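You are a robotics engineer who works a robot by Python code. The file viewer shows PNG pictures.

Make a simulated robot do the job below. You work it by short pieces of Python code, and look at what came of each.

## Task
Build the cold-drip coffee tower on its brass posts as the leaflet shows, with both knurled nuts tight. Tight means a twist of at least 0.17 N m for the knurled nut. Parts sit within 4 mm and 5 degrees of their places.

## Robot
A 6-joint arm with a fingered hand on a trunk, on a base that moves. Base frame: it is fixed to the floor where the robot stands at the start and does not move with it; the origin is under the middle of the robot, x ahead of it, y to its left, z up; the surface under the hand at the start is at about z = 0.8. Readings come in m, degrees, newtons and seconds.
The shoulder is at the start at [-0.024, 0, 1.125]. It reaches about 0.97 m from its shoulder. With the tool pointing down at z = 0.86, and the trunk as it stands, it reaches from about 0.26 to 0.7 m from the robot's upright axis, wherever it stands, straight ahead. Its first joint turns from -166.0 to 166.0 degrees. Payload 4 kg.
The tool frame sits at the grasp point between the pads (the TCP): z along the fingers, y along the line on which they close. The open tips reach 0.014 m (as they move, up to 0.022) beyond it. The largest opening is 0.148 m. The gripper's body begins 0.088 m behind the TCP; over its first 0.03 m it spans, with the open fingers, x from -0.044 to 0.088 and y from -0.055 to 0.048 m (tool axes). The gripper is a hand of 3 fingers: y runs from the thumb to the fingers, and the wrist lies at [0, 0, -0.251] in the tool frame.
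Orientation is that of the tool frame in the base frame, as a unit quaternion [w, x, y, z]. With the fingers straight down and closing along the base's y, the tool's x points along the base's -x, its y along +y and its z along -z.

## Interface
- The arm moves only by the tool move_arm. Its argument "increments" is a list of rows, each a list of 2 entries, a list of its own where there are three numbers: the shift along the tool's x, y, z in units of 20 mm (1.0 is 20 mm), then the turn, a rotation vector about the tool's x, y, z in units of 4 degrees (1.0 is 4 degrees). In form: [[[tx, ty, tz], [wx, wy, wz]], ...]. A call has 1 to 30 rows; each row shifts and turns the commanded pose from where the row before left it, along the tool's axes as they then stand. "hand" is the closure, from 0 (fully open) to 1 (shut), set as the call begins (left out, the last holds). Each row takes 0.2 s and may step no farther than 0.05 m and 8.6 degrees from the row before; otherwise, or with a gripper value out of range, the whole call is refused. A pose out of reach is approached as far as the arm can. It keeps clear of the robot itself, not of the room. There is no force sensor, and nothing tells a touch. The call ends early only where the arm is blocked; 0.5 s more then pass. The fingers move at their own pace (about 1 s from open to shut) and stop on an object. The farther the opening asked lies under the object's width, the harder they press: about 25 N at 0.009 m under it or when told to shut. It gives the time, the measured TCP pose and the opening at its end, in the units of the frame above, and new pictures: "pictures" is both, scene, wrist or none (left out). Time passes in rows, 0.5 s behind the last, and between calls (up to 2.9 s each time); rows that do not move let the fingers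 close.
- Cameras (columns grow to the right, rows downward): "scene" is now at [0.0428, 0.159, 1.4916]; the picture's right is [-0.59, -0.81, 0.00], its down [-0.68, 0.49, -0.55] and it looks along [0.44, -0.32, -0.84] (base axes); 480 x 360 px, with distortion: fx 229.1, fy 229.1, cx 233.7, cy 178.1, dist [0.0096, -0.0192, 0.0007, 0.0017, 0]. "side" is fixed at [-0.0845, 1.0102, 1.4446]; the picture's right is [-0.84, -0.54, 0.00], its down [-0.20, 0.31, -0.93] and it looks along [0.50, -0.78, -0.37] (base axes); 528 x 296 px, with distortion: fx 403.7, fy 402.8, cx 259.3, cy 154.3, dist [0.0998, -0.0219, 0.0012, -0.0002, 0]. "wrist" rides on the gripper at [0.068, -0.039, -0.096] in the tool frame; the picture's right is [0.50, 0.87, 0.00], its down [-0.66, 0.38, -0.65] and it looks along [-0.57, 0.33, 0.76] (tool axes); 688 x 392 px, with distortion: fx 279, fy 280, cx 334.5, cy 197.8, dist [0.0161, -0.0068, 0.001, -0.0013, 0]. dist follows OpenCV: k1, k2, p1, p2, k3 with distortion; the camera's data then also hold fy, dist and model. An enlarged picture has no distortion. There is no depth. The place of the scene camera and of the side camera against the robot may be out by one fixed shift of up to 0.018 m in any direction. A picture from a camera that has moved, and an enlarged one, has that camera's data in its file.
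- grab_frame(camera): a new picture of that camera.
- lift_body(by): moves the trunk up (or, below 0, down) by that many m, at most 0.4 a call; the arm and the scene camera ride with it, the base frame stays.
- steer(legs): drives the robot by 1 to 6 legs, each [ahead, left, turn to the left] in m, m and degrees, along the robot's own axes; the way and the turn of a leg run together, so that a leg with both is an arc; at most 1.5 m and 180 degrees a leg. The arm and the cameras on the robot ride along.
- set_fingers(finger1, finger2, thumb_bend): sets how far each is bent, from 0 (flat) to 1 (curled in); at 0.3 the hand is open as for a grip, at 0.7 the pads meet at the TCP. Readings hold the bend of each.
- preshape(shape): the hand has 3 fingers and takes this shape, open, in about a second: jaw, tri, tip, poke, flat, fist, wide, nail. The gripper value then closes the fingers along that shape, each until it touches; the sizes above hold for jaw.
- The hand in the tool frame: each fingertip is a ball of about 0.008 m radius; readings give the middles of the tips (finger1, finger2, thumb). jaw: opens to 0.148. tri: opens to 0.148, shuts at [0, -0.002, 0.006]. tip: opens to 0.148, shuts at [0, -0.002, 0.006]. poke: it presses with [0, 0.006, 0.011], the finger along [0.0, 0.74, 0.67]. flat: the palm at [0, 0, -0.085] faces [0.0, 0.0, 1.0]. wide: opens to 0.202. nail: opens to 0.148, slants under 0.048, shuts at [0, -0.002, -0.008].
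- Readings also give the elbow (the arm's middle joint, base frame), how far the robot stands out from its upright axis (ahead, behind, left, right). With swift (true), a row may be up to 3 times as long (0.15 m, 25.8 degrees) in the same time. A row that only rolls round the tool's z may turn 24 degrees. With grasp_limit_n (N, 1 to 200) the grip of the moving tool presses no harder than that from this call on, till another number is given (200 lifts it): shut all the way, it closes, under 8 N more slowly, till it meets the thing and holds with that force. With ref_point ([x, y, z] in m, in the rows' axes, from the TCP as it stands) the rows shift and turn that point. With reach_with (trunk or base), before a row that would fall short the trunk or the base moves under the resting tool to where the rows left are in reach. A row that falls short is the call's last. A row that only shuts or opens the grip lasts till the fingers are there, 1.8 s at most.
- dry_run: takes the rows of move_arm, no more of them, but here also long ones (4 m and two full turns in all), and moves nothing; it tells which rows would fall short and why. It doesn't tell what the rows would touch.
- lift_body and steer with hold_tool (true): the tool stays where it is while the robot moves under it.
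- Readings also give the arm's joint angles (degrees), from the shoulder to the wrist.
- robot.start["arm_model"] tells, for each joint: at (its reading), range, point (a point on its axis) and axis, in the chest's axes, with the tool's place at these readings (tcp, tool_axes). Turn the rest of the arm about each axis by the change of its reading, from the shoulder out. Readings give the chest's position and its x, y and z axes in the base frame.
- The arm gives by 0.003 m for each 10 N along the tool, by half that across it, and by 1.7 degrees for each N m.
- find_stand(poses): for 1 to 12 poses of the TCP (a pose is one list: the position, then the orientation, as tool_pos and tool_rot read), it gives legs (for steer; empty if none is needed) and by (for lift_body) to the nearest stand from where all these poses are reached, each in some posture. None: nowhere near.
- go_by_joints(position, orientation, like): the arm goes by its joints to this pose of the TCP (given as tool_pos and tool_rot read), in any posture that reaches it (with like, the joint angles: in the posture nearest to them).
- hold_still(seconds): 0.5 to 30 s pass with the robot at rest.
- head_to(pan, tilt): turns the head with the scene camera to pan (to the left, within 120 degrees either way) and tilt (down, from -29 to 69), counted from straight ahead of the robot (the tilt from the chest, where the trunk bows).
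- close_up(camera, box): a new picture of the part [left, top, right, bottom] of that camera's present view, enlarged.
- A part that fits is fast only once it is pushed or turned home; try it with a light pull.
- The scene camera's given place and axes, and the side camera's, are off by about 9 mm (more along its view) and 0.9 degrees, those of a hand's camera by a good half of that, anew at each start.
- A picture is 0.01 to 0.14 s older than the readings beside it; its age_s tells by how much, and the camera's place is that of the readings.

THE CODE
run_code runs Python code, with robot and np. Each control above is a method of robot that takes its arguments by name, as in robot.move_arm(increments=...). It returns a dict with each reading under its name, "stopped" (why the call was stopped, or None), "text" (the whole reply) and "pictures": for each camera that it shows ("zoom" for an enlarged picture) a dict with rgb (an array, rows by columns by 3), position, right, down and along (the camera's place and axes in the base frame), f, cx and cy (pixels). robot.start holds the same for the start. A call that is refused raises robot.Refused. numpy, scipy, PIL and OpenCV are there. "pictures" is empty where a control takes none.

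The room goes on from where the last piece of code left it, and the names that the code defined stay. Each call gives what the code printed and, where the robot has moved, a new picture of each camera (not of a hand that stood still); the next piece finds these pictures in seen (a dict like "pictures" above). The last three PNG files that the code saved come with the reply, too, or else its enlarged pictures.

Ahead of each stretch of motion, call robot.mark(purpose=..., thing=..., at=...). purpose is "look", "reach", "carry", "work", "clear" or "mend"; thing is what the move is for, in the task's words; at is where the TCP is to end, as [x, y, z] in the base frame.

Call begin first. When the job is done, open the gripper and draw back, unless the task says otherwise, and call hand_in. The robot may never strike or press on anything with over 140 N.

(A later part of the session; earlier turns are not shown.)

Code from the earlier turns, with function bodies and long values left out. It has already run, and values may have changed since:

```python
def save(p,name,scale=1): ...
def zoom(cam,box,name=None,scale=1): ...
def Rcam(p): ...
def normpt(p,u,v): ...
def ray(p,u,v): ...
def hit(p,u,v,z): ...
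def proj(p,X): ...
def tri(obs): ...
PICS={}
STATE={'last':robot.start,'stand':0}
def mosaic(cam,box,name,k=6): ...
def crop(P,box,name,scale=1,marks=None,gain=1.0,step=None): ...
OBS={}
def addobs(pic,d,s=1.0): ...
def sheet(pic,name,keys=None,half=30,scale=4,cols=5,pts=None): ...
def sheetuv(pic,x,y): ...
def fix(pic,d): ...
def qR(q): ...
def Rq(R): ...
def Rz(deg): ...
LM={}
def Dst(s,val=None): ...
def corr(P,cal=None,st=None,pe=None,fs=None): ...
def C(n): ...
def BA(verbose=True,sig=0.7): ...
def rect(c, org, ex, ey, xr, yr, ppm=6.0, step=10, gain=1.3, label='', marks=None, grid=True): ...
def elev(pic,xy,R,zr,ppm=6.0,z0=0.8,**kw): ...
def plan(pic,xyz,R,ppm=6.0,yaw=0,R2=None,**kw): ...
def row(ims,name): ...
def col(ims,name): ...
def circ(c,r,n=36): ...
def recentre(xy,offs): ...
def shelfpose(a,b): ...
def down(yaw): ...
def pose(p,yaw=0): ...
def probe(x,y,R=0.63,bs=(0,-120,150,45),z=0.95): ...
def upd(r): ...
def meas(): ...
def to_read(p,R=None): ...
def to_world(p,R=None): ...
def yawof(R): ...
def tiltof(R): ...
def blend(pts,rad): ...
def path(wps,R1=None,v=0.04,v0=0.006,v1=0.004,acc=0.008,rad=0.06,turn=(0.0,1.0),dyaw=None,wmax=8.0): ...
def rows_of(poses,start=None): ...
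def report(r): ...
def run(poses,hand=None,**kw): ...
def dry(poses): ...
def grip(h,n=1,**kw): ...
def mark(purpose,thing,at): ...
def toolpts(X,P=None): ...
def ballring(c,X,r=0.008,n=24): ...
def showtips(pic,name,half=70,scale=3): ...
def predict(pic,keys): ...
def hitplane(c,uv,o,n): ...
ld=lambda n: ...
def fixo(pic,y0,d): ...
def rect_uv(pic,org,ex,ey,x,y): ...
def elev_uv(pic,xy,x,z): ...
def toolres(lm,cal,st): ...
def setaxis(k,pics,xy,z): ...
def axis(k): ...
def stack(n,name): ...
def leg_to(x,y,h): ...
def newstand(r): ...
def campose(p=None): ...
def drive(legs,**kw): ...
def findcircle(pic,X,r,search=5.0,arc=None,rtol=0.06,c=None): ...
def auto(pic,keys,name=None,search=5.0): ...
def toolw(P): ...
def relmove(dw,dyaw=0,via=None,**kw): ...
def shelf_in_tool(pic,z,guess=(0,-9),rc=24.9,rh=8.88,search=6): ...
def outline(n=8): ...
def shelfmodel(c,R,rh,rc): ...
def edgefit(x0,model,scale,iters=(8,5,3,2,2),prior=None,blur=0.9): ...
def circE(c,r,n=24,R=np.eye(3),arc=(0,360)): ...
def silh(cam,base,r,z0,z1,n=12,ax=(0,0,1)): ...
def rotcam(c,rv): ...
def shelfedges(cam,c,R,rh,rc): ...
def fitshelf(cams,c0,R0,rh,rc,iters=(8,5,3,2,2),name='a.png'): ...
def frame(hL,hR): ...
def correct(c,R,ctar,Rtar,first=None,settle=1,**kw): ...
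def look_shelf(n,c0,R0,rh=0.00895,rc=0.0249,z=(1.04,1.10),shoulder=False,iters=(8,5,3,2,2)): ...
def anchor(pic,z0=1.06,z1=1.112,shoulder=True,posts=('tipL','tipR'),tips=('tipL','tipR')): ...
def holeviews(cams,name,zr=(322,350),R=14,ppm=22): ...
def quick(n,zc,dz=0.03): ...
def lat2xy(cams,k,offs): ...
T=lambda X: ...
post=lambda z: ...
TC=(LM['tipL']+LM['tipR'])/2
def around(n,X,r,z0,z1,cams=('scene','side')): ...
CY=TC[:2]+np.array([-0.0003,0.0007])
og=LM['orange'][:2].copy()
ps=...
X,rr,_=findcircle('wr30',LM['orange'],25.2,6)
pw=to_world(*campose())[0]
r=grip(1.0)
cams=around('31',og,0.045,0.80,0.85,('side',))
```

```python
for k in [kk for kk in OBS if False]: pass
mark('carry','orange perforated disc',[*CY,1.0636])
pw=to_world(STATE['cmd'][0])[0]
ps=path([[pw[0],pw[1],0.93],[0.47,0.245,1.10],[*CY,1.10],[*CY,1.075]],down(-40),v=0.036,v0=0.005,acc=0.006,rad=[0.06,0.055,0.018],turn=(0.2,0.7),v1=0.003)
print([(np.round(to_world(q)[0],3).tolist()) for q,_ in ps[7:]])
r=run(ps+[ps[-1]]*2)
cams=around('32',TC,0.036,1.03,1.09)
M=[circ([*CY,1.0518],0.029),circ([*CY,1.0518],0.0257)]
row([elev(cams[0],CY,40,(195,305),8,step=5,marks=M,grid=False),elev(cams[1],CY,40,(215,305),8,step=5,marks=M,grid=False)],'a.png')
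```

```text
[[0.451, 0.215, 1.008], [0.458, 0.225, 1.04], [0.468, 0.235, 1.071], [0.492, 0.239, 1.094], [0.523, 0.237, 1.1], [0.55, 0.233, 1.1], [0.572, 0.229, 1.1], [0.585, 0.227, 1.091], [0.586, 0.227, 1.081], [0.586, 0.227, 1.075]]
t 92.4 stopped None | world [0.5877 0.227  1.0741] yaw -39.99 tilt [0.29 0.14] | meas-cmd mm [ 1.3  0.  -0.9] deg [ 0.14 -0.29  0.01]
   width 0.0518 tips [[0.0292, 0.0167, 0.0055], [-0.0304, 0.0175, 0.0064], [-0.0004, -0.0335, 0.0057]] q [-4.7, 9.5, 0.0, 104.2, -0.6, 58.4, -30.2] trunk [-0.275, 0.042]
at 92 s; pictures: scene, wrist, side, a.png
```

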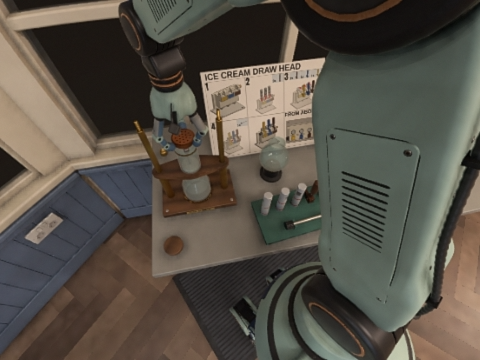

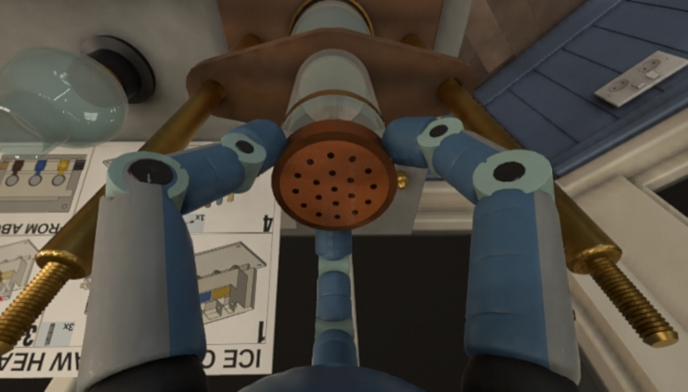

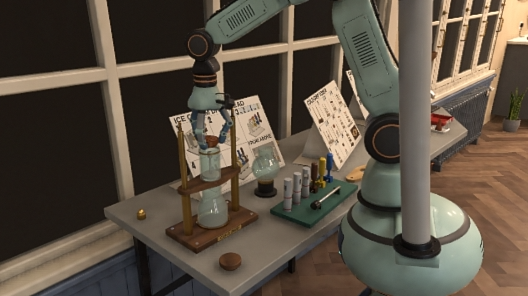

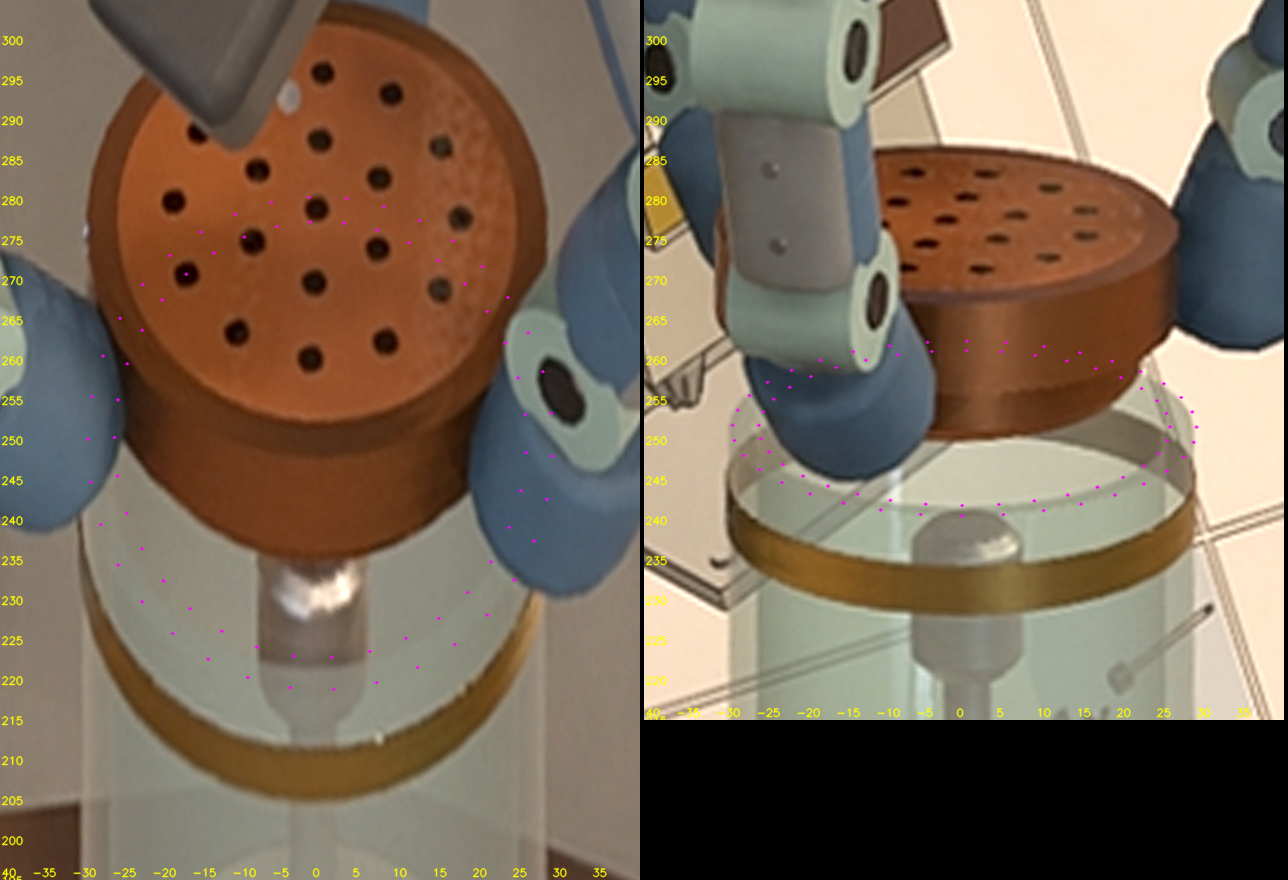

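```python
d=lat2xy(cams,CY,[0.45,-1.75]); print(d)
ps=relmove([-0.0025,0.0005,-0.0122],via=np.array([-0.0025,0.0005,-0.0015]),v=0.0025,v0=0.0015,v1=0.001,acc=0.001,rad=0.0005)
r=run(ps)
cams=around('33',TC,0.036,1.03,1.08)
row([elev(cams[0],CY,40,(195,305),8,step=5,grid=False),elev(cams[1],CY,40,(215,305),8,step=5,grid=False,marks=[circ([*CY,1.0653],0.029)])],'a.png')
```

```text
[ 2.8191 -0.5996]
t 94.1 stopped None | world [0.5849 0.2281 1.0623] yaw -39.99 tilt [0.29 0.14] | meas-cmd mm [ 1.   0.6 -0.5] deg [ 0.14 -0.29  0.01]
   width 0.0518 tips [[0.0287, 0.017, 0.0052], [-0.0304, 0.0175, 0.0064], [-0.0004, -0.0335, 0.0057]] q [-5.0, 9.8, 0.0, 105.9, -0.7, 56.4, -29.8] trunk [-0.275, 0.042]
at 94 s; pictures: scene, wrist, side, a.png
```

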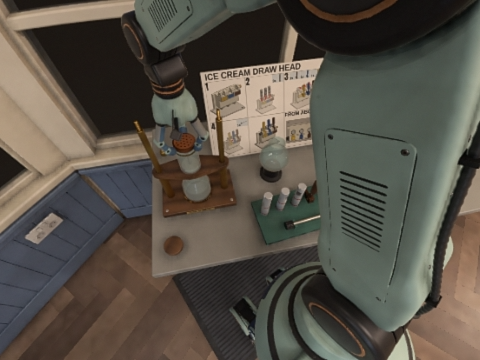

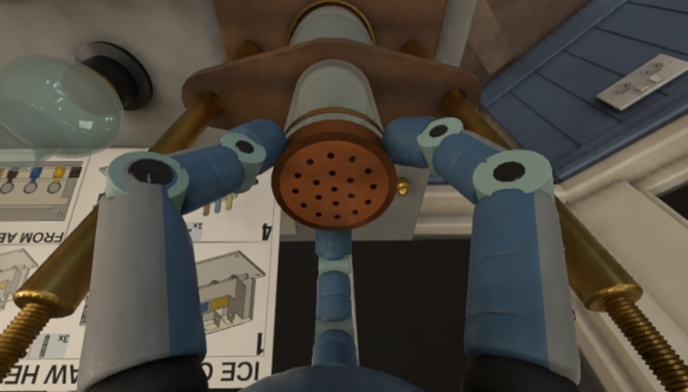

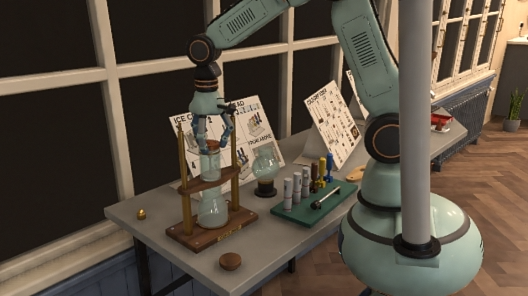

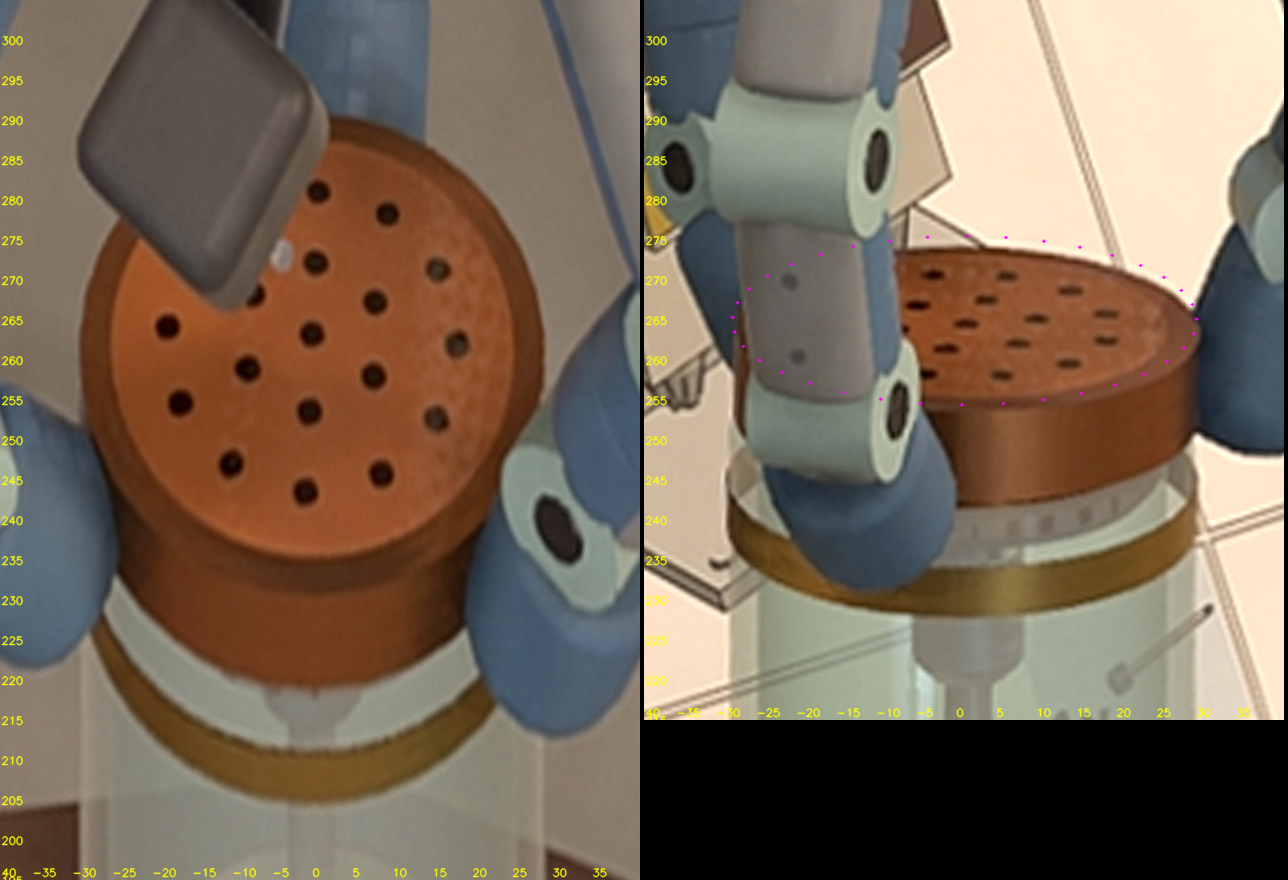

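```python
r=run(relmove([0.0003,0,-0.0013],v=0.0015,v0=0.0015,v1=0.0015))
mark('clear','orange perforated disc',[*CY,1.10])
r=grip(0.49)
cams=around('34',TC,0.036,1.03,1.08)
row([elev(cams[0],CY,40,(195,305),8,step=5,grid=False),elev(cams[1],CY,40,(215,305),8,step=5,grid=False,marks=[circ([*CY,1.0645],0.029)])],'a.png')
cL,yL=shelfpose('l1','l2'); RL=down(yL-180); g=cL+RL[:,1]*0.009
pw=to_world(STATE['cmd'][0])[0]
ps=path([[pw[0],pw[1],1.115],[0.46,0.235,1.10],[0.44,-0.05,1.04],[g[0]+0.01,g[1]+0.02,0.97],[g[0],g[1],0.86]],RL,v=0.045,v0=0.008,rad=[0.025,0.07,0.1,0.06],turn=(0.2,0.85),v1=0.005)
print([(np.round(to_world(q)[0],3).tolist()) for q,_ in ps]); dry(ps)
```

```text
t 94.8 stopped None | world [0.5849 0.228  1.0595] yaw -39.99 tilt [0.29 0.14] | meas-cmd mm [ 0.7  0.5 -2. ] deg [ 0.14 -0.29  0.01]
   width 0.0518 tips [[0.0285, 0.0175, 0.0059], [-0.0304, 0.0175, 0.0064], [-0.0004, -0.0335, 0.0057]] q [-4.9, 10.1, 0.0, 105.9, -0.7, 56.2, -29.9] trunk [-0.275, 0.042]
t 95.9 stopped None | world [0.585  0.228  1.0592] yaw -39.99 tilt [0.29 0.14] | meas-cmd mm [ 0.8  0.5 -2.3] deg [ 0.14 -0.29  0.01]
   width 0.0755 tips [[0.0387, 0.0223, 0.0055], [-0.0402, 0.0223, 0.0061], [-0.0002, -0.0463, 0.006]] q [-4.9, 10.1, 0.0, 105.9, -0.7, 56.1, -29.9] trunk [-0.275, 0.042]
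[[0.584, 0.228, 1.073], [0.584, 0.228, 1.092], [0.57, 0.228, 1.112], [0.536, 0.23, 1.109], [0.495, 0.229, 1.103], [0.463, 0.202, 1.094], [0.455, 0.16, 1.084], [0.452, 0.117, 1.075], [0.449, 0.074, 1.066], [0.446, 0.032, 1.057], [0.441, -0.011, 1.048], [0.435, -0.053, 1.039], [0.427, -0.095, 1.03], [0.417, -0.137, 1.02], [0.406, -0.178, 1.011], [0.395, -0.22, 1.002], [0.384, -0.261, 0.993], [0.373, -0.302, 0.983], [0.362, -0.341, 0.967], [0.355, -0.365, 0.937], [0.351, -0.373, 0.907], [0.349, -0.378, 0.884], [0.348, -0.38, 0.868], [0.347, -0.382, 0.86]]
24 rows: every row is in reach
at 96 s; pictures: scene, wrist, side, a.png
```

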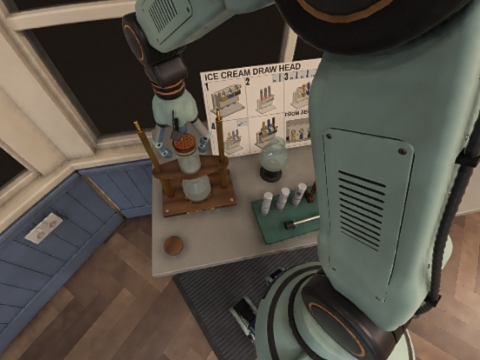

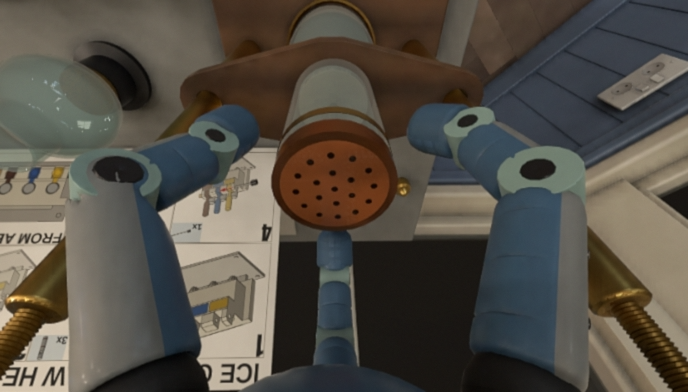

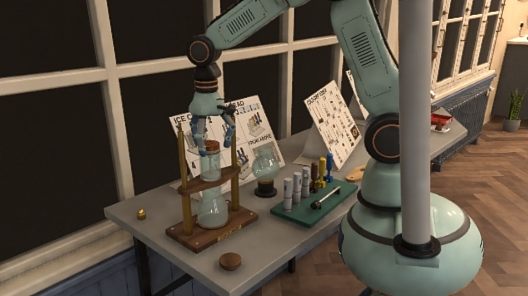

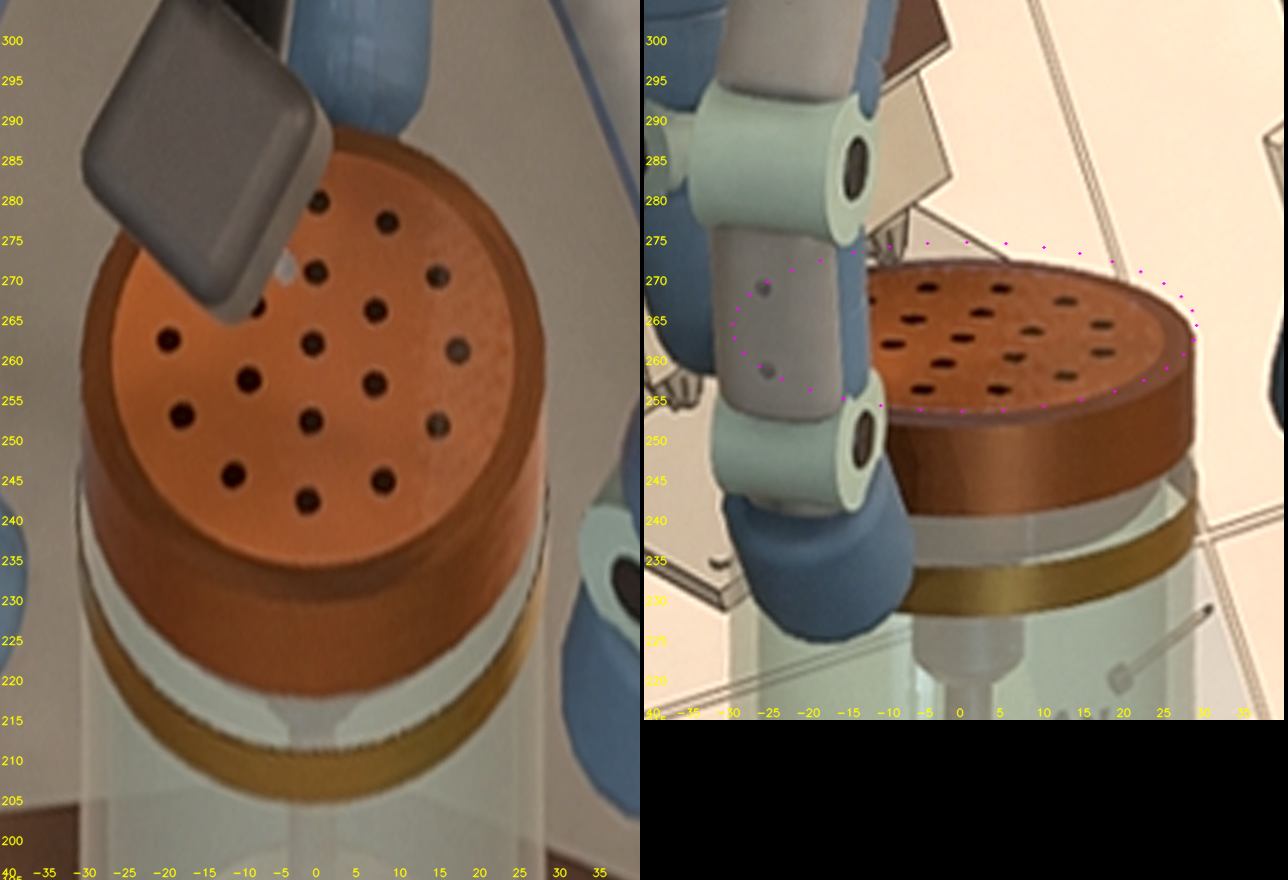

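```python
mark('reach','light shelf',[*g[:2],0.8155])
r=run(ps)
def shelf_in_tool(pic,z,guess=(0,-9),rc=24.9,rh=8.88,search=6):
    P=PICS[pic]; pw,Rw=toolw(P); c=C(pic)
    ct=dict(c); ct.update(position=Rw.T@(c['position']-pw),right=Rw.T@c['right'],down=Rw.T@c['down'],along=Rw.T@c['along'])
    A,ra,_=findcircle(pic,[guess[0]*1e-3,guess[1]*1e-3,z],rc,search,c=ct); B,rb,_=findcircle(pic,[A[0]-0.09,A[1],z],rh,search,c=ct)
    k=0.09/np.linalg.norm(A-B); o=ct['position']; A2=o+(A-o)*k; B2=o+(B-o)*k
    print('in tool: centre',(A2*1e3).round(2),'hole',(B2*1e3).round(2),'r',round(ra*k,2),round(rb*k,2),'angle',np.degrees(np.arctan2((A-B)[1],(A-B)[0])).round(2))
    img=rect(ct,[0,0,z],[1,0,0],[0,1,0],(-115,45),(-60,40),6,marks=[circ(A,ra*1e-3),circ(B,rb*1e-3)])
    return A2,B2,img,ct
mosaic('wrist',[225,65,375,250],'wr35',k=4)
A,B,img,ct=shelf_in_tool('wr35',0.048,rc=21.0,rh=4.75); row([img],'a.png'); print(to_world(*campose())[0])
```

```text
t 101.2 stopped None | world [ 0.3476 -0.3816  0.86  ] yaw -103.29 tilt [0.11 0.23] | meas-cmd mm [0.5 0.4 0. ] deg [ 0.23 -0.11 -0.06]
   width 0.0755 tips [[0.0387, 0.0223, 0.0055], [-0.0402, 0.0223, 0.0061], [-0.0002, -0.0463, 0.006]] q [81.5, 40.5, 0.0, 105.7, 14.0, 33.6, -65.0] trunk [-0.275, 0.042]
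in tool: centre [-0.51 -8.62 47.42] hole [-90.5   -8.38  47.42] r 20.85 4.76 angle -0.16
[ 0.3477 -0.3813  0.8581]
at 101 s; pictures: scene, wrist, side, a.png
```

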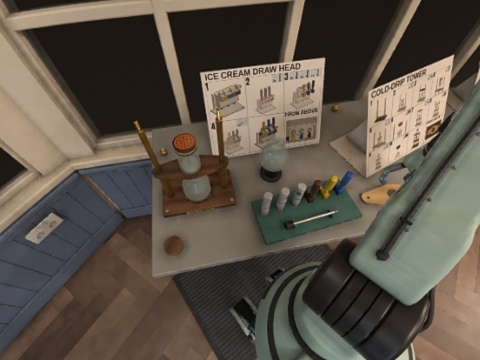

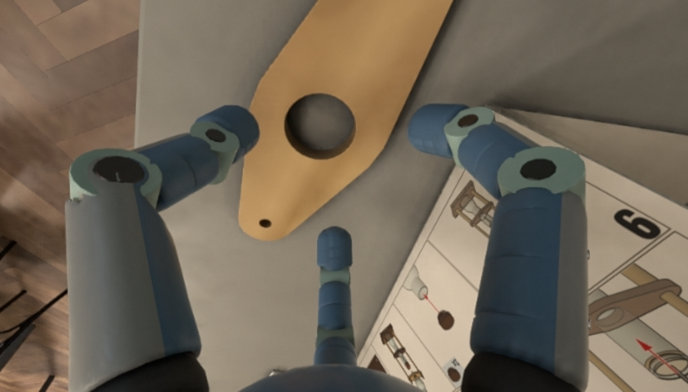

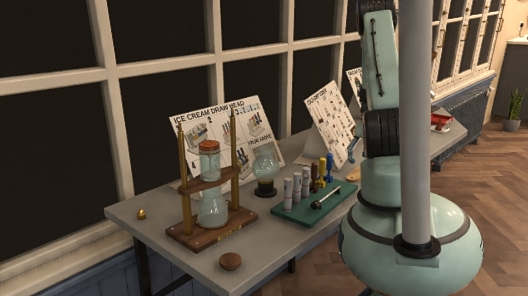

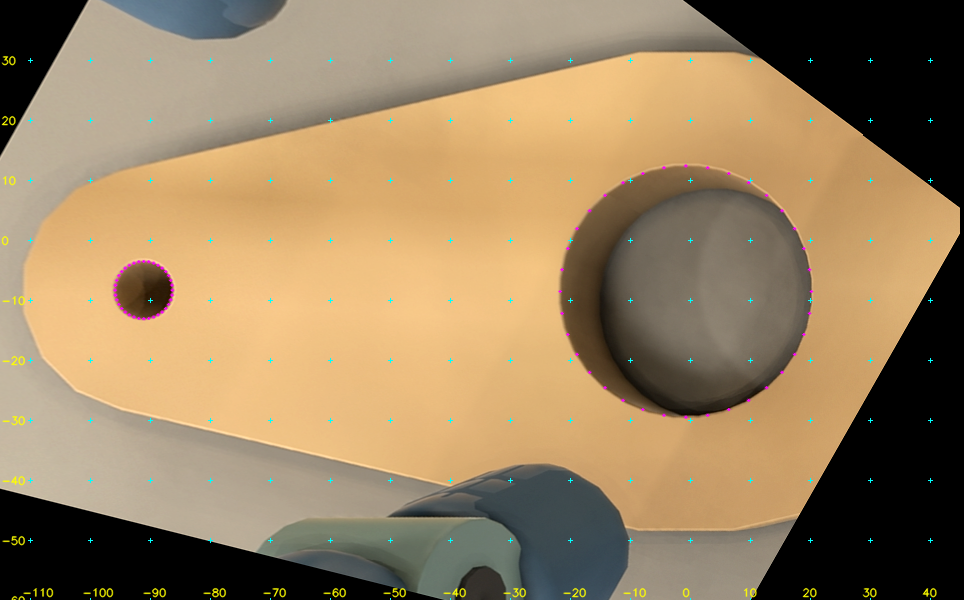

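```python
Rw=to_world(*STATE['cmd'])[1]
ps=relmove(Rw@np.array([-0.0005,0.0002,0.0432]),v=0.011,v0=0.003,v1=0.002,acc=0.003)
r=run(ps+[ps[-1]],hand=0.15)
mosaic('wrist',[190,110,375,320],'wr36',k=4)
A,B,img,ct=shelf_in_tool('wr36',0.004,rc=20.9,rh=4.75); print(to_world(*campose())[0])
```

```text
t 103.0 stopped None | world [ 0.3454 -0.3825  0.8146] yaw -103.29 tilt [0.11 0.23] | meas-cmd mm [-1.8  0.1 -2.2] deg [ 0.23 -0.11 -0.06]
   width 0.1259 tips [[0.061, 0.0344, 0.0066], [-0.061, 0.0348, 0.0069], [0.0, -0.0704, 0.0065]] q [81.0, 46.0, 0.0, 104.8, 16.0, 29.1, -66.9] trunk [-0.275, 0.042]
in tool: centre [ 1.34 -7.58  2.55] hole [-88.65  -7.29   2.55] r 20.82 4.77 angle -0.19
[ 0.3456 -0.383   0.8155]
at 103 s; pictures: scene, wrist, side, 663_zoom.png, 664_zoom.png, 665_zoom.png
```

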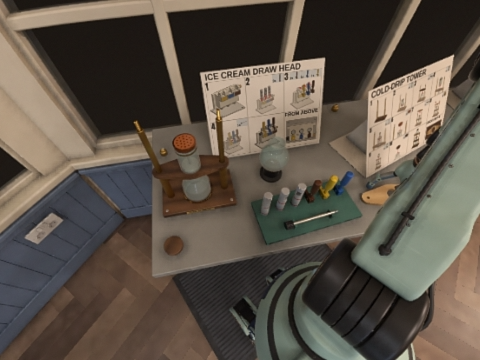

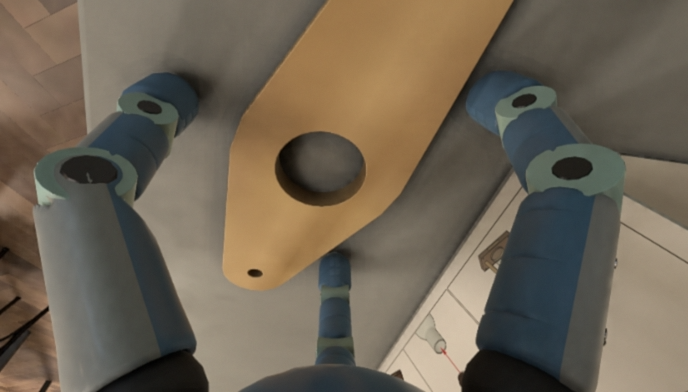

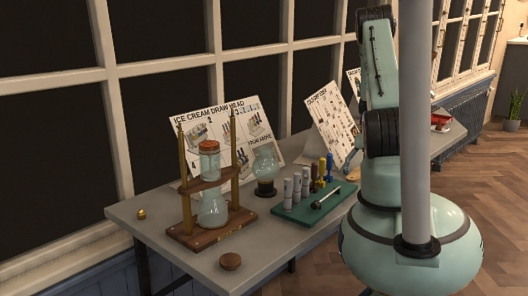

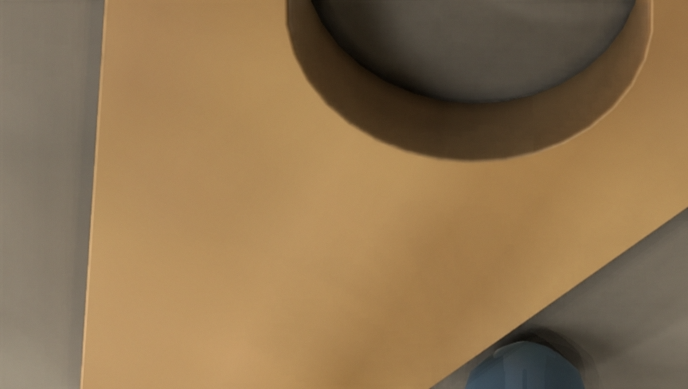

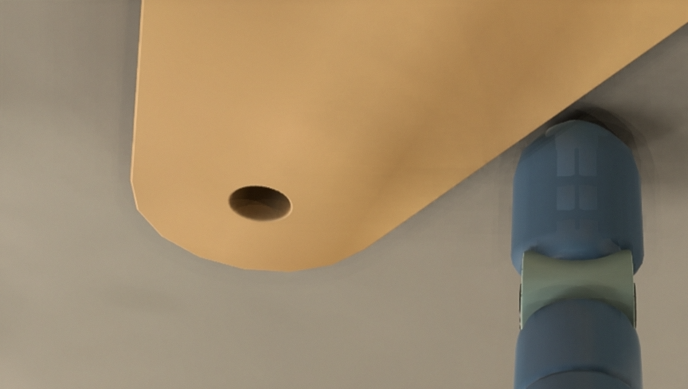

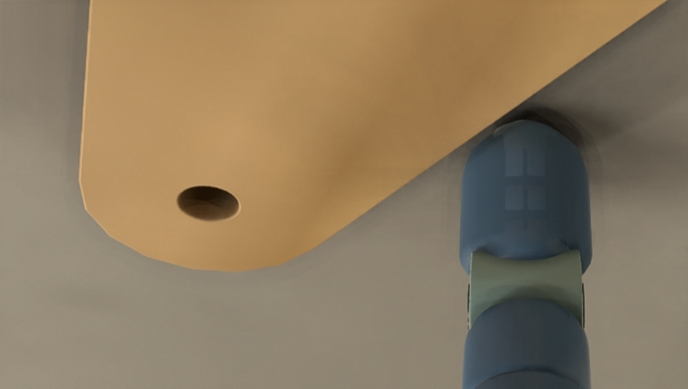

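```python
p,R=STATE['cmd']; q=p+R@np.array([0.001,0.0012,-0.0011])
r=run([(q,R)]); print(to_world(*campose())[0])
r=grip(1.0,grasp_limit_n=16)
mosaic('wrist',[190,110,375,320],'wr37',k=4)
A,B,img,ct=shelf_in_tool('wr37',0.003,rc=20.9,rh=4.75,search=10); row([img],'a.png')
```

```text
t 103.6 stopped None | world [ 0.3478 -0.381   0.8162] yaw -103.29 tilt [0.11 0.23] | meas-cmd mm [-0.8  0.9 -1.7] deg [ 0.23 -0.11 -0.06]
   width 0.1259 tips [[0.061, 0.0344, 0.0066], [-0.061, 0.0348, 0.0069], [0.0, -0.0704, 0.0065]] q [80.8, 45.7, 0.0, 105.0, 15.9, 29.2, -66.6] trunk [-0.275, 0.042]
[ 0.348  -0.3815  0.8172]
t 106.7 stopped None | world [ 0.3476 -0.3812  0.8161] yaw -103.29 tilt [0.11 0.23] | meas-cmd mm [-1.   0.7 -1.8] deg [ 0.23 -0.11 -0.06]
   width 0.079 tips [[0.0306, 0.0208, 0.0065], [-0.0304, 0.0213, 0.0054], [-0.0002, -0.0657, 0.0065]] q [80.9, 45.7, 0.0, 105.0, 16.0, 29.1, -66.7] trunk [-0.275, 0.042]
in tool: centre [  0.84 -19.9    3.81] hole [-89.16 -19.5    3.81] r 20.82 4.79 angle -0.25
at 107 s; pictures: scene, wrist, side, a.png
```

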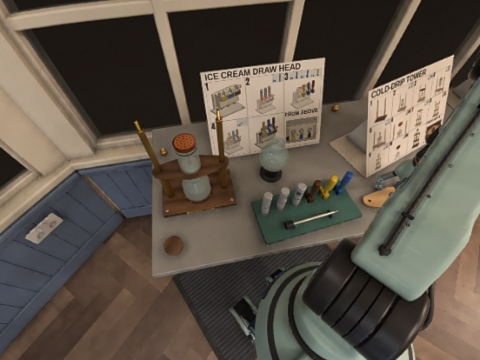

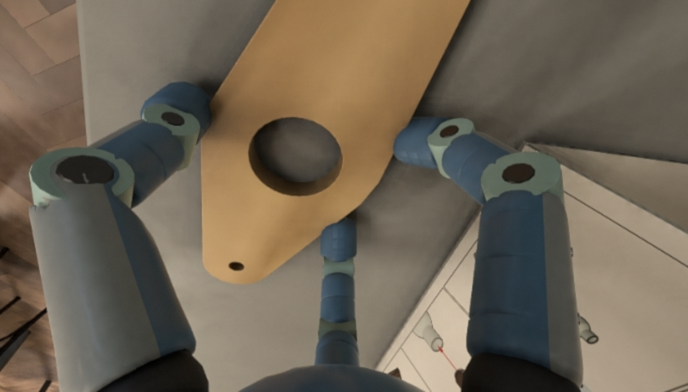

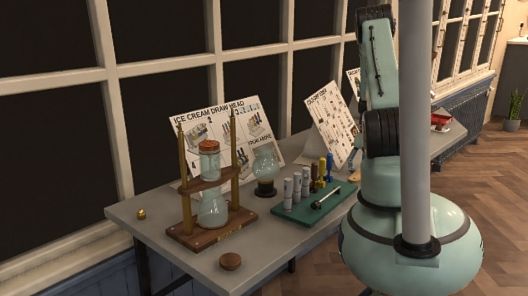

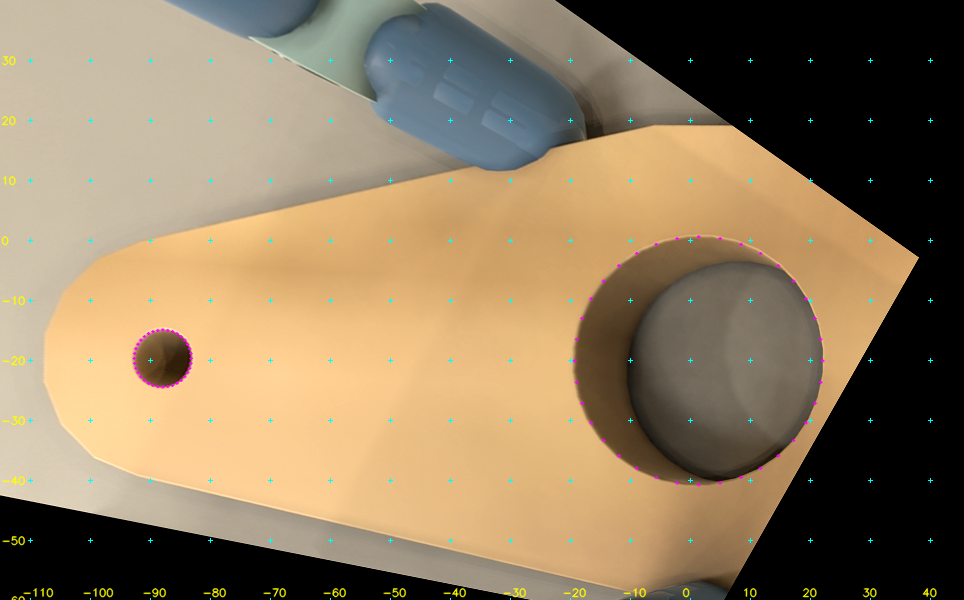

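```python
mark('carry','light shelf',[*TC[:2],1.135])
r=run(relmove([0,0,0.02],v=0.008,v0=0.003,v1=0.006,acc=0.002))
mosaic('wrist',[190,100,375,310],'wr38',k=4)
A,B,img,ct=shelf_in_tool('wr38',0.003,guess=(1,-21),rc=20.9,rh=4.75,search=6); row([img],'a.png')
p=zoom('wrist',[120,55,470,255],'b.png',1.5)
```

```text
t 107.9 stopped None | world [ 0.3479 -0.3788  0.8355] yaw -103.29 tilt [0.11 0.23] | meas-cmd mm [-0.6  3.1 -2.4] deg [ 0.23 -0.11 -0.06]
   width 0.0757 tips [[0.0251, 0.0196, 0.0034], [-0.0247, 0.0192, 0.0033], [0.0008, -0.0664, 0.0046]] q [81.1, 43.1, 0.0, 105.6, 15.0, 31.1, -65.8] trunk [-0.275, 0.042]
in tool: centre [  2.32 -21.81   1.14] hole [-87.67 -20.2    1.14] r 20.59 4.78 angle -1.02
at 108 s; pictures: scene, wrist, side, a.png, b.png
```

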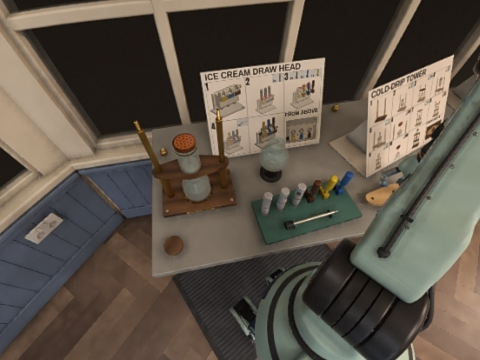

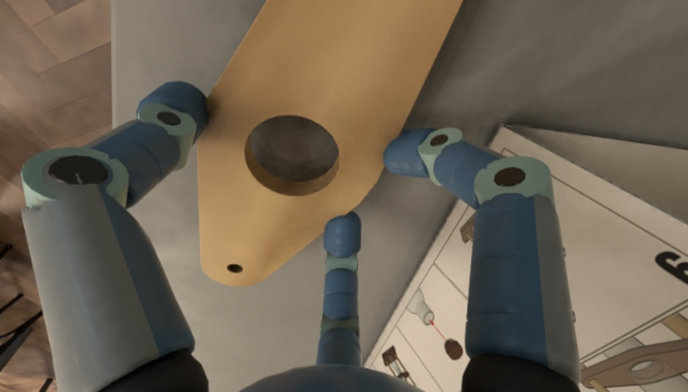

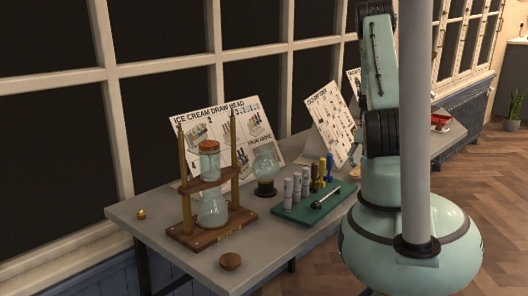

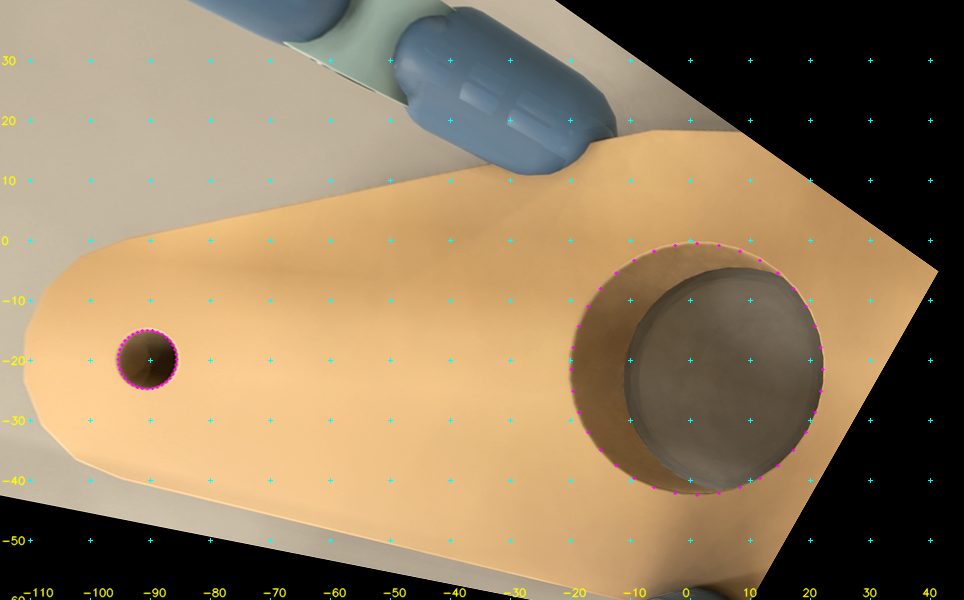

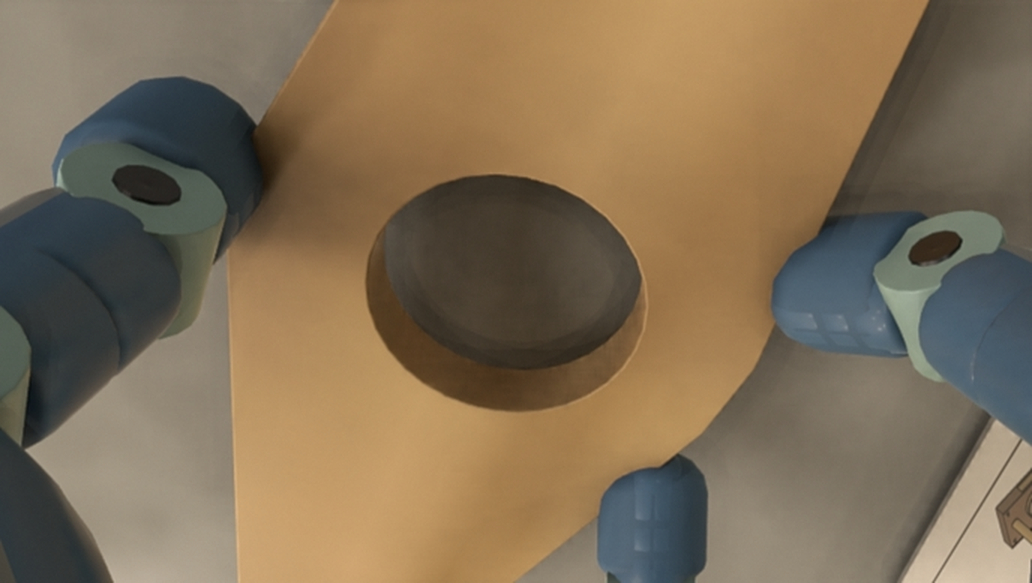

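```python
dT=LM['tipL']-LM['tipR']; yT=np.degrees(np.arctan2(dT[1],dT[0]))
RT=down(yT-1.0-180)
g=np.r_[TC[:2],1.146+0.009+0.012]-RT@A; print(g)
pw=to_world(STATE['cmd'][0])[0]
ps=path([[pw[0],pw[1],1.0],[0.50,-0.12,1.195],[g[0]-0.002,g[1]-0.025,1.195],g],RT,v=0.042,v0=0.008,acc=0.007,rad=[0.1,0.12,0.025],v1=0.003)
print([(np.round(to_world(q)[0],3).tolist()) for q,_ in ps]); dry(ps)
r=run(ps+[ps[-1]]*3)
mosaic('wrist',[190,100,375,310],'wr39',k=4)
A,B,img,ct=shelf_in_tool('wr39',0.002,guess=(2,-22),rc=20.9,rh=4.75,search=6)
pw,Rw=toolw(PICS['wr39']); cS=pw+Rw@A-[0,0,0.001]; e=Rw@(A-B); yS=np.degrees(np.arctan2(e[1],e[0])); print(pw,cS,yS,(cS-TC)*1e3)
cS,RS,cams=look_shelf('39',cS,Rz(yS),0.00475,0.0209,z=(1.06,1.112),shoulder=True)
```

```text
[0.6076 0.2198 1.1681]
[[0.349, -0.382, 0.849], [0.349, -0.382, 0.866], [0.349, -0.382, 0.891], [0.349, -0.381, 0.921], [0.353, -0.375, 0.958], [0.361, -0.36, 0.995], [0.374, -0.339, 1.027], [0.389, -0.311, 1.052], [0.406, -0.282, 1.074], [0.423, -0.252, 1.096], [0.441, -0.223, 1.119], [0.458, -0.193, 1.14], [0.475, -0.161, 1.159], [0.491, -0.127, 1.174], [0.506, -0.091, 1.185], [0.521, -0.054, 1.192], [0.535, -0.016, 1.195], [0.548, 0.023, 1.195], [0.561, 0.061, 1.195], [0.574, 0.1, 1.195], [0.586, 0.137, 1.195], [0.596, 0.167, 1.195], [0.604, 0.191, 1.191], [0.607, 0.207, 1.181], [0.607, 0.216, 1.172], [0.608, 0.22, 1.168]]
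26 rows: every row is in reach
t 113.8 stopped None | world [0.6057 0.2216 1.1649] yaw -100.93 tilt [ 0.15 -0.18] | meas-cmd mm [-1.9  1.8 -3.2] deg [-0.18 -0.14  0.25]
   width 0.0757 tips [[0.0249, 0.0181, 0.0039], [-0.025, 0.0178, 0.0045], [0.0001, -0.0669, 0.0056]] q [-3.3, 7.8, 0.0, 90.8, -0.6, 73.7, 29.4] trunk [-0.275, 0.042]
in tool: centre [  1.65 -22.66   1.77] hole [-88.34 -21.7    1.77] r 20.86 4.76 angle -0.61
[0.6077 0.2198 1.1662] [0.5858 0.2258 1.1634] 79.58825189026707 [-0.9171 -0.5419 17.5847]
sc39 anchor deg [ 0.08  -0.083 -0.119] r 7.82 res 0.18 107
sd39 anchor deg [ 0.001  0.023 -0.   ] r 7.9 res 0.24 106
fit res 0.25 271 centre-TC [-0.97 -1.53 17.15] yaw err -0.48 normal deg [0.39 0.62]
  holes - tips (mm): L [-0.24 -1.72 16.11] R [-1.71 -1.34 18.2 ]
at 114 s; pictures: scene, wrist, side, a.png
```

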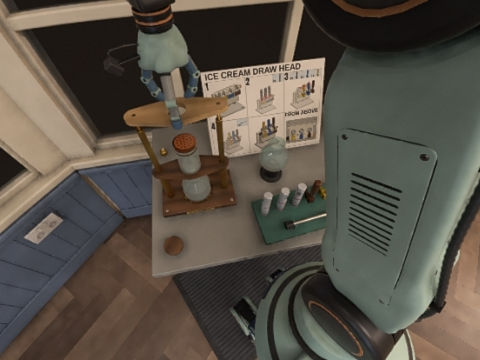

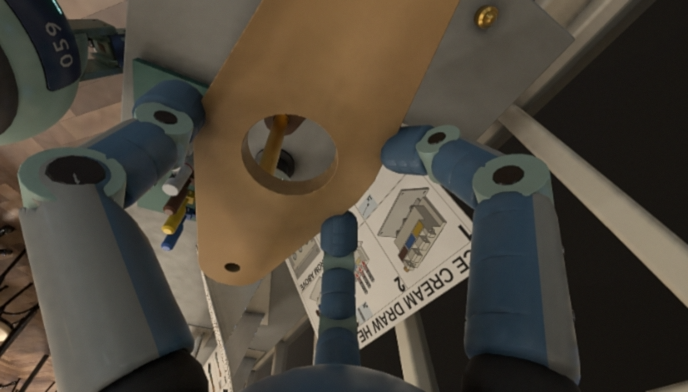

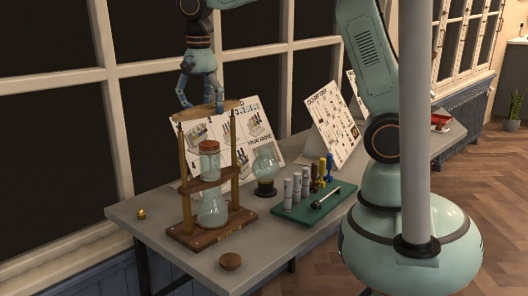

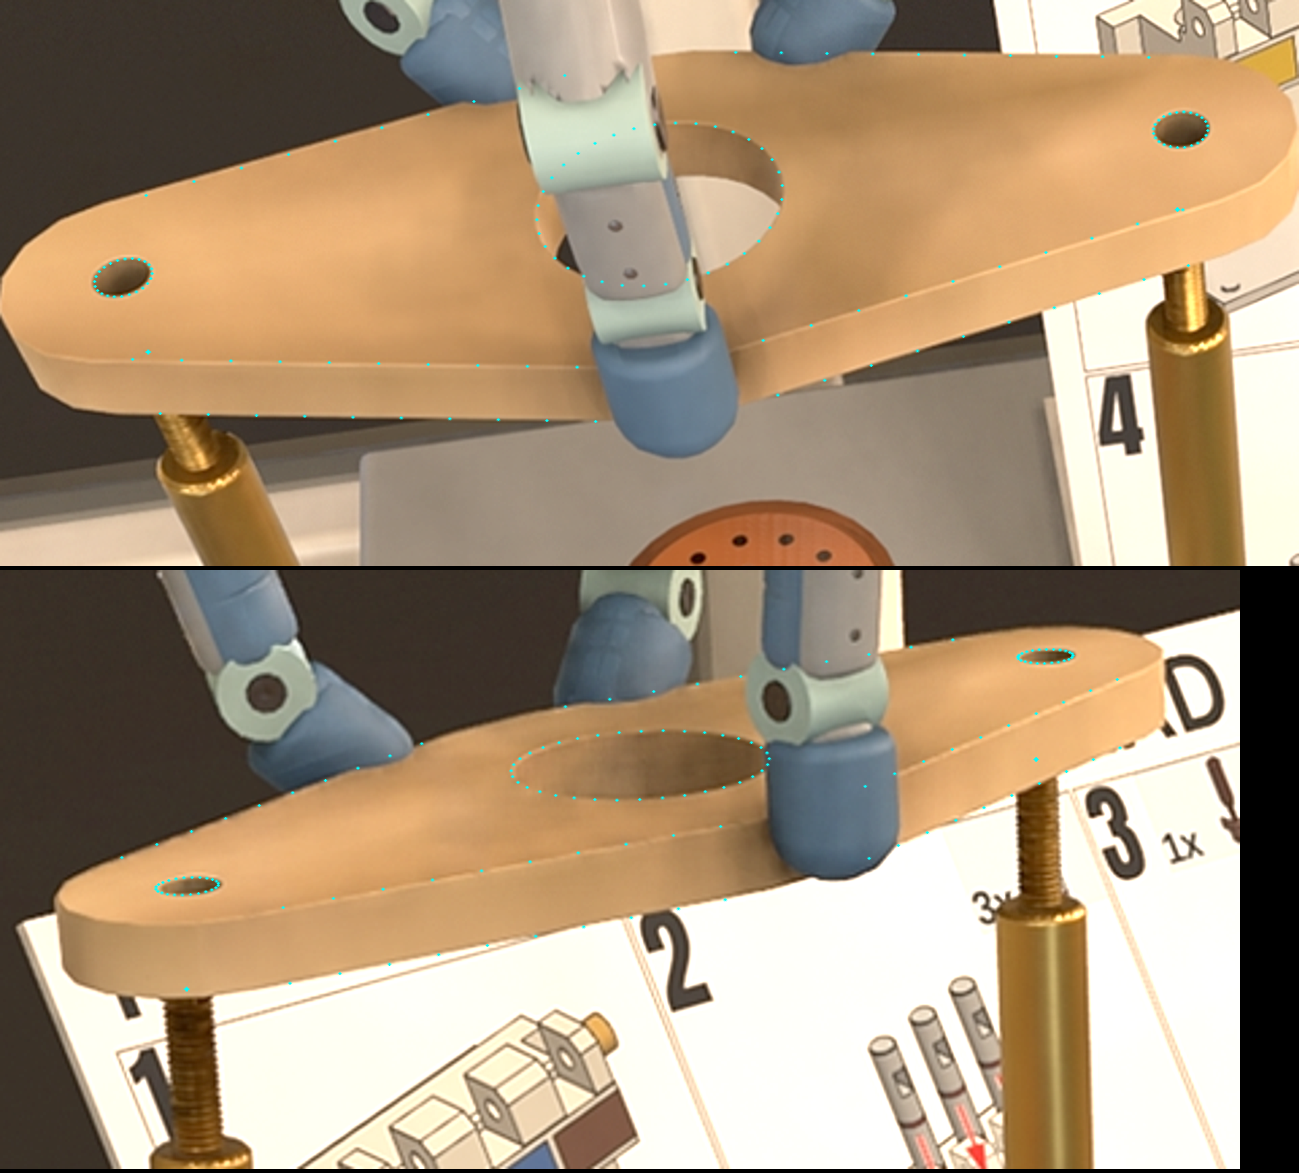

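```python
def holeviews2(cams,name,zr=(300,372),R=12,ppm=14):
    ims=[]
    for c in cams:
        for k in('tipL','tipR'):
            a=elev(c,LM[k],R,zr,ppm,step=4,gain=1.3,grid=False); x=int(round(R*ppm)); a[::4,x]=(0,255,255); ims.append(a)
    row(ims,name)
holeviews2(cams,'a.png')
def holeoffs(cams,cS,RS,rh):
    out=[]
    for k,sx in(('tipL',1),('tipR',-1)):
        X=cS+RS@[sx*0.09,0,0]; obs=[]
        for c in cams:
            Y,rr,_=findcircle(None,X,rh*1e3,2.5,c=c); obs.append((c,*proj(c,Y)[0]))
        lat=[]
        for c,u,v in obs:
            d=LM[k][:2]-c['position'][:2]; D=np.linalg.norm(d); d/=D; ry=ray(c,u,v); lat.append((ry[:2]@[d[1],-d[0]])/(ry[:2]@d)*D*1e3)
        out.append(lat2xy(cams,k,lat)); print(k,np.round(lat,2),out[-1].round(2))
    return out
o=holeoffs(cams,cS,RS,0.00475)
```

```text
tipL [1.38 1.94] [-1.17 -1.58]
tipR [2.03 2.58] [-2.08 -1.52]
at 114 s; pictures: a.png
```

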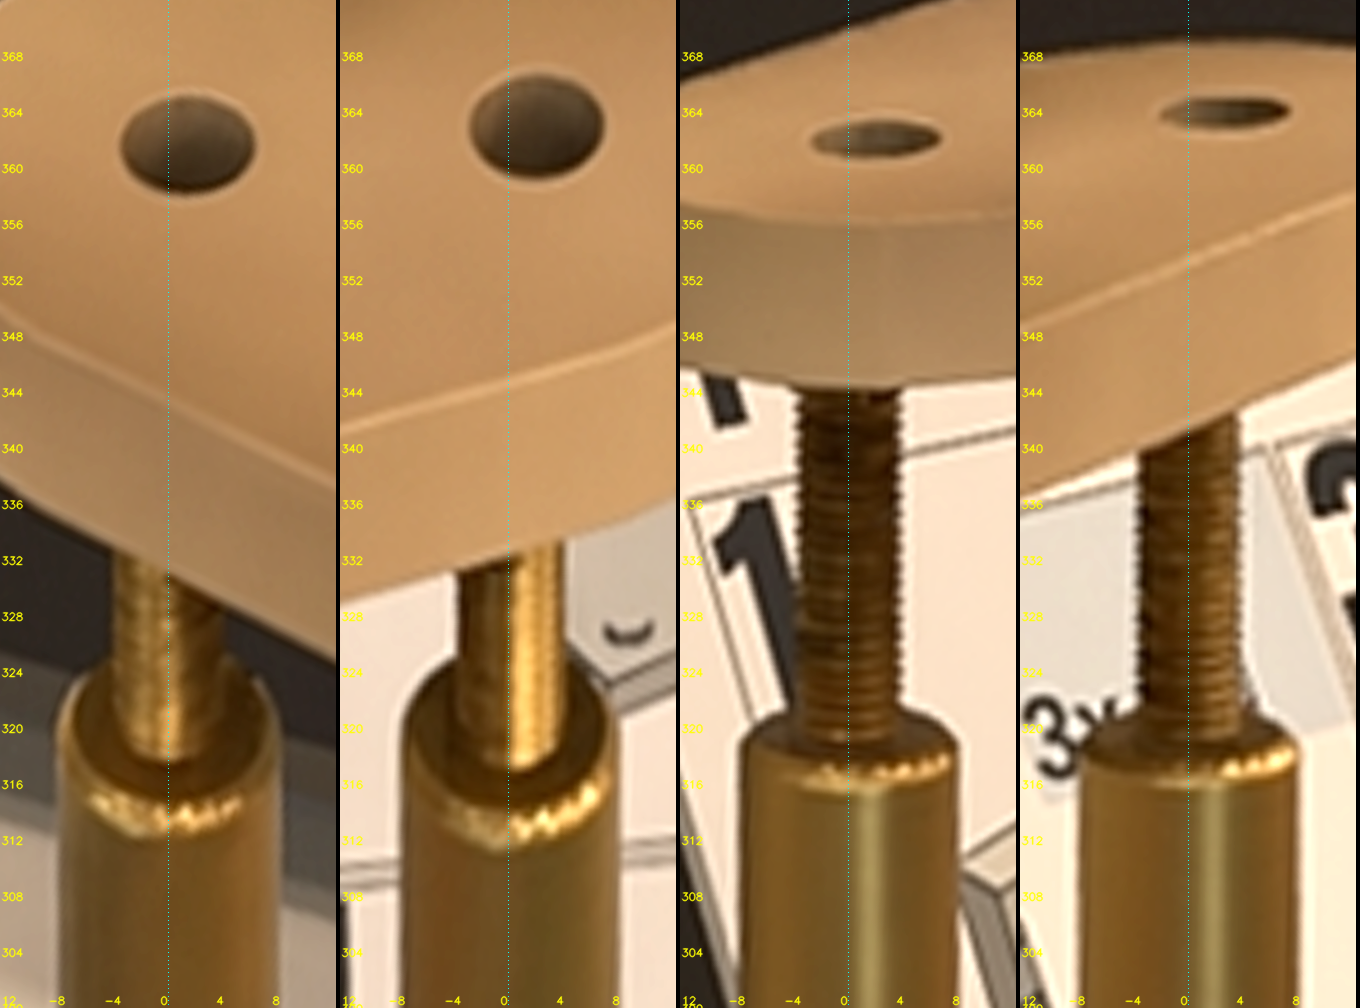

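```python
c0=np.r_[TC[:2]+[-0.0015,-0.0015],cS[2]]
R0=Rz(0.18)@RS
ps=correct(c0,R0,[TC[0],TC[1],c0[2]-0.001],Rz(yT),v=0.0015,v0=0.0015,v1=0.0015,settle=2)
p,R=ps[-1]; ps+=[(p-[0,0,d],R) for d in(0.002,0.004,0.006,0.0075)]
r=run(ps)
cams=quick('40',1.135,0.03); holeviews2(cams,'a.png')
```

```text
t 115.8 stopped None | world [0.6111 0.221  1.1593] yaw -101.09 tilt [0.54 0.6 ] | meas-cmd mm [ 2.  -0.4 -0.4] deg [-0.03 -0.16 -0.22]
   width 0.0757 tips [[0.0249, 0.0181, 0.0039], [-0.025, 0.0178, 0.0045], [0.0001, -0.0669, 0.0056]] q [-3.0, 7.9, 0.0, 91.8, 0.1, 72.0, 28.9] trunk [-0.275, 0.042]
at 116 s; pictures: scene, wrist, side, a.png
```

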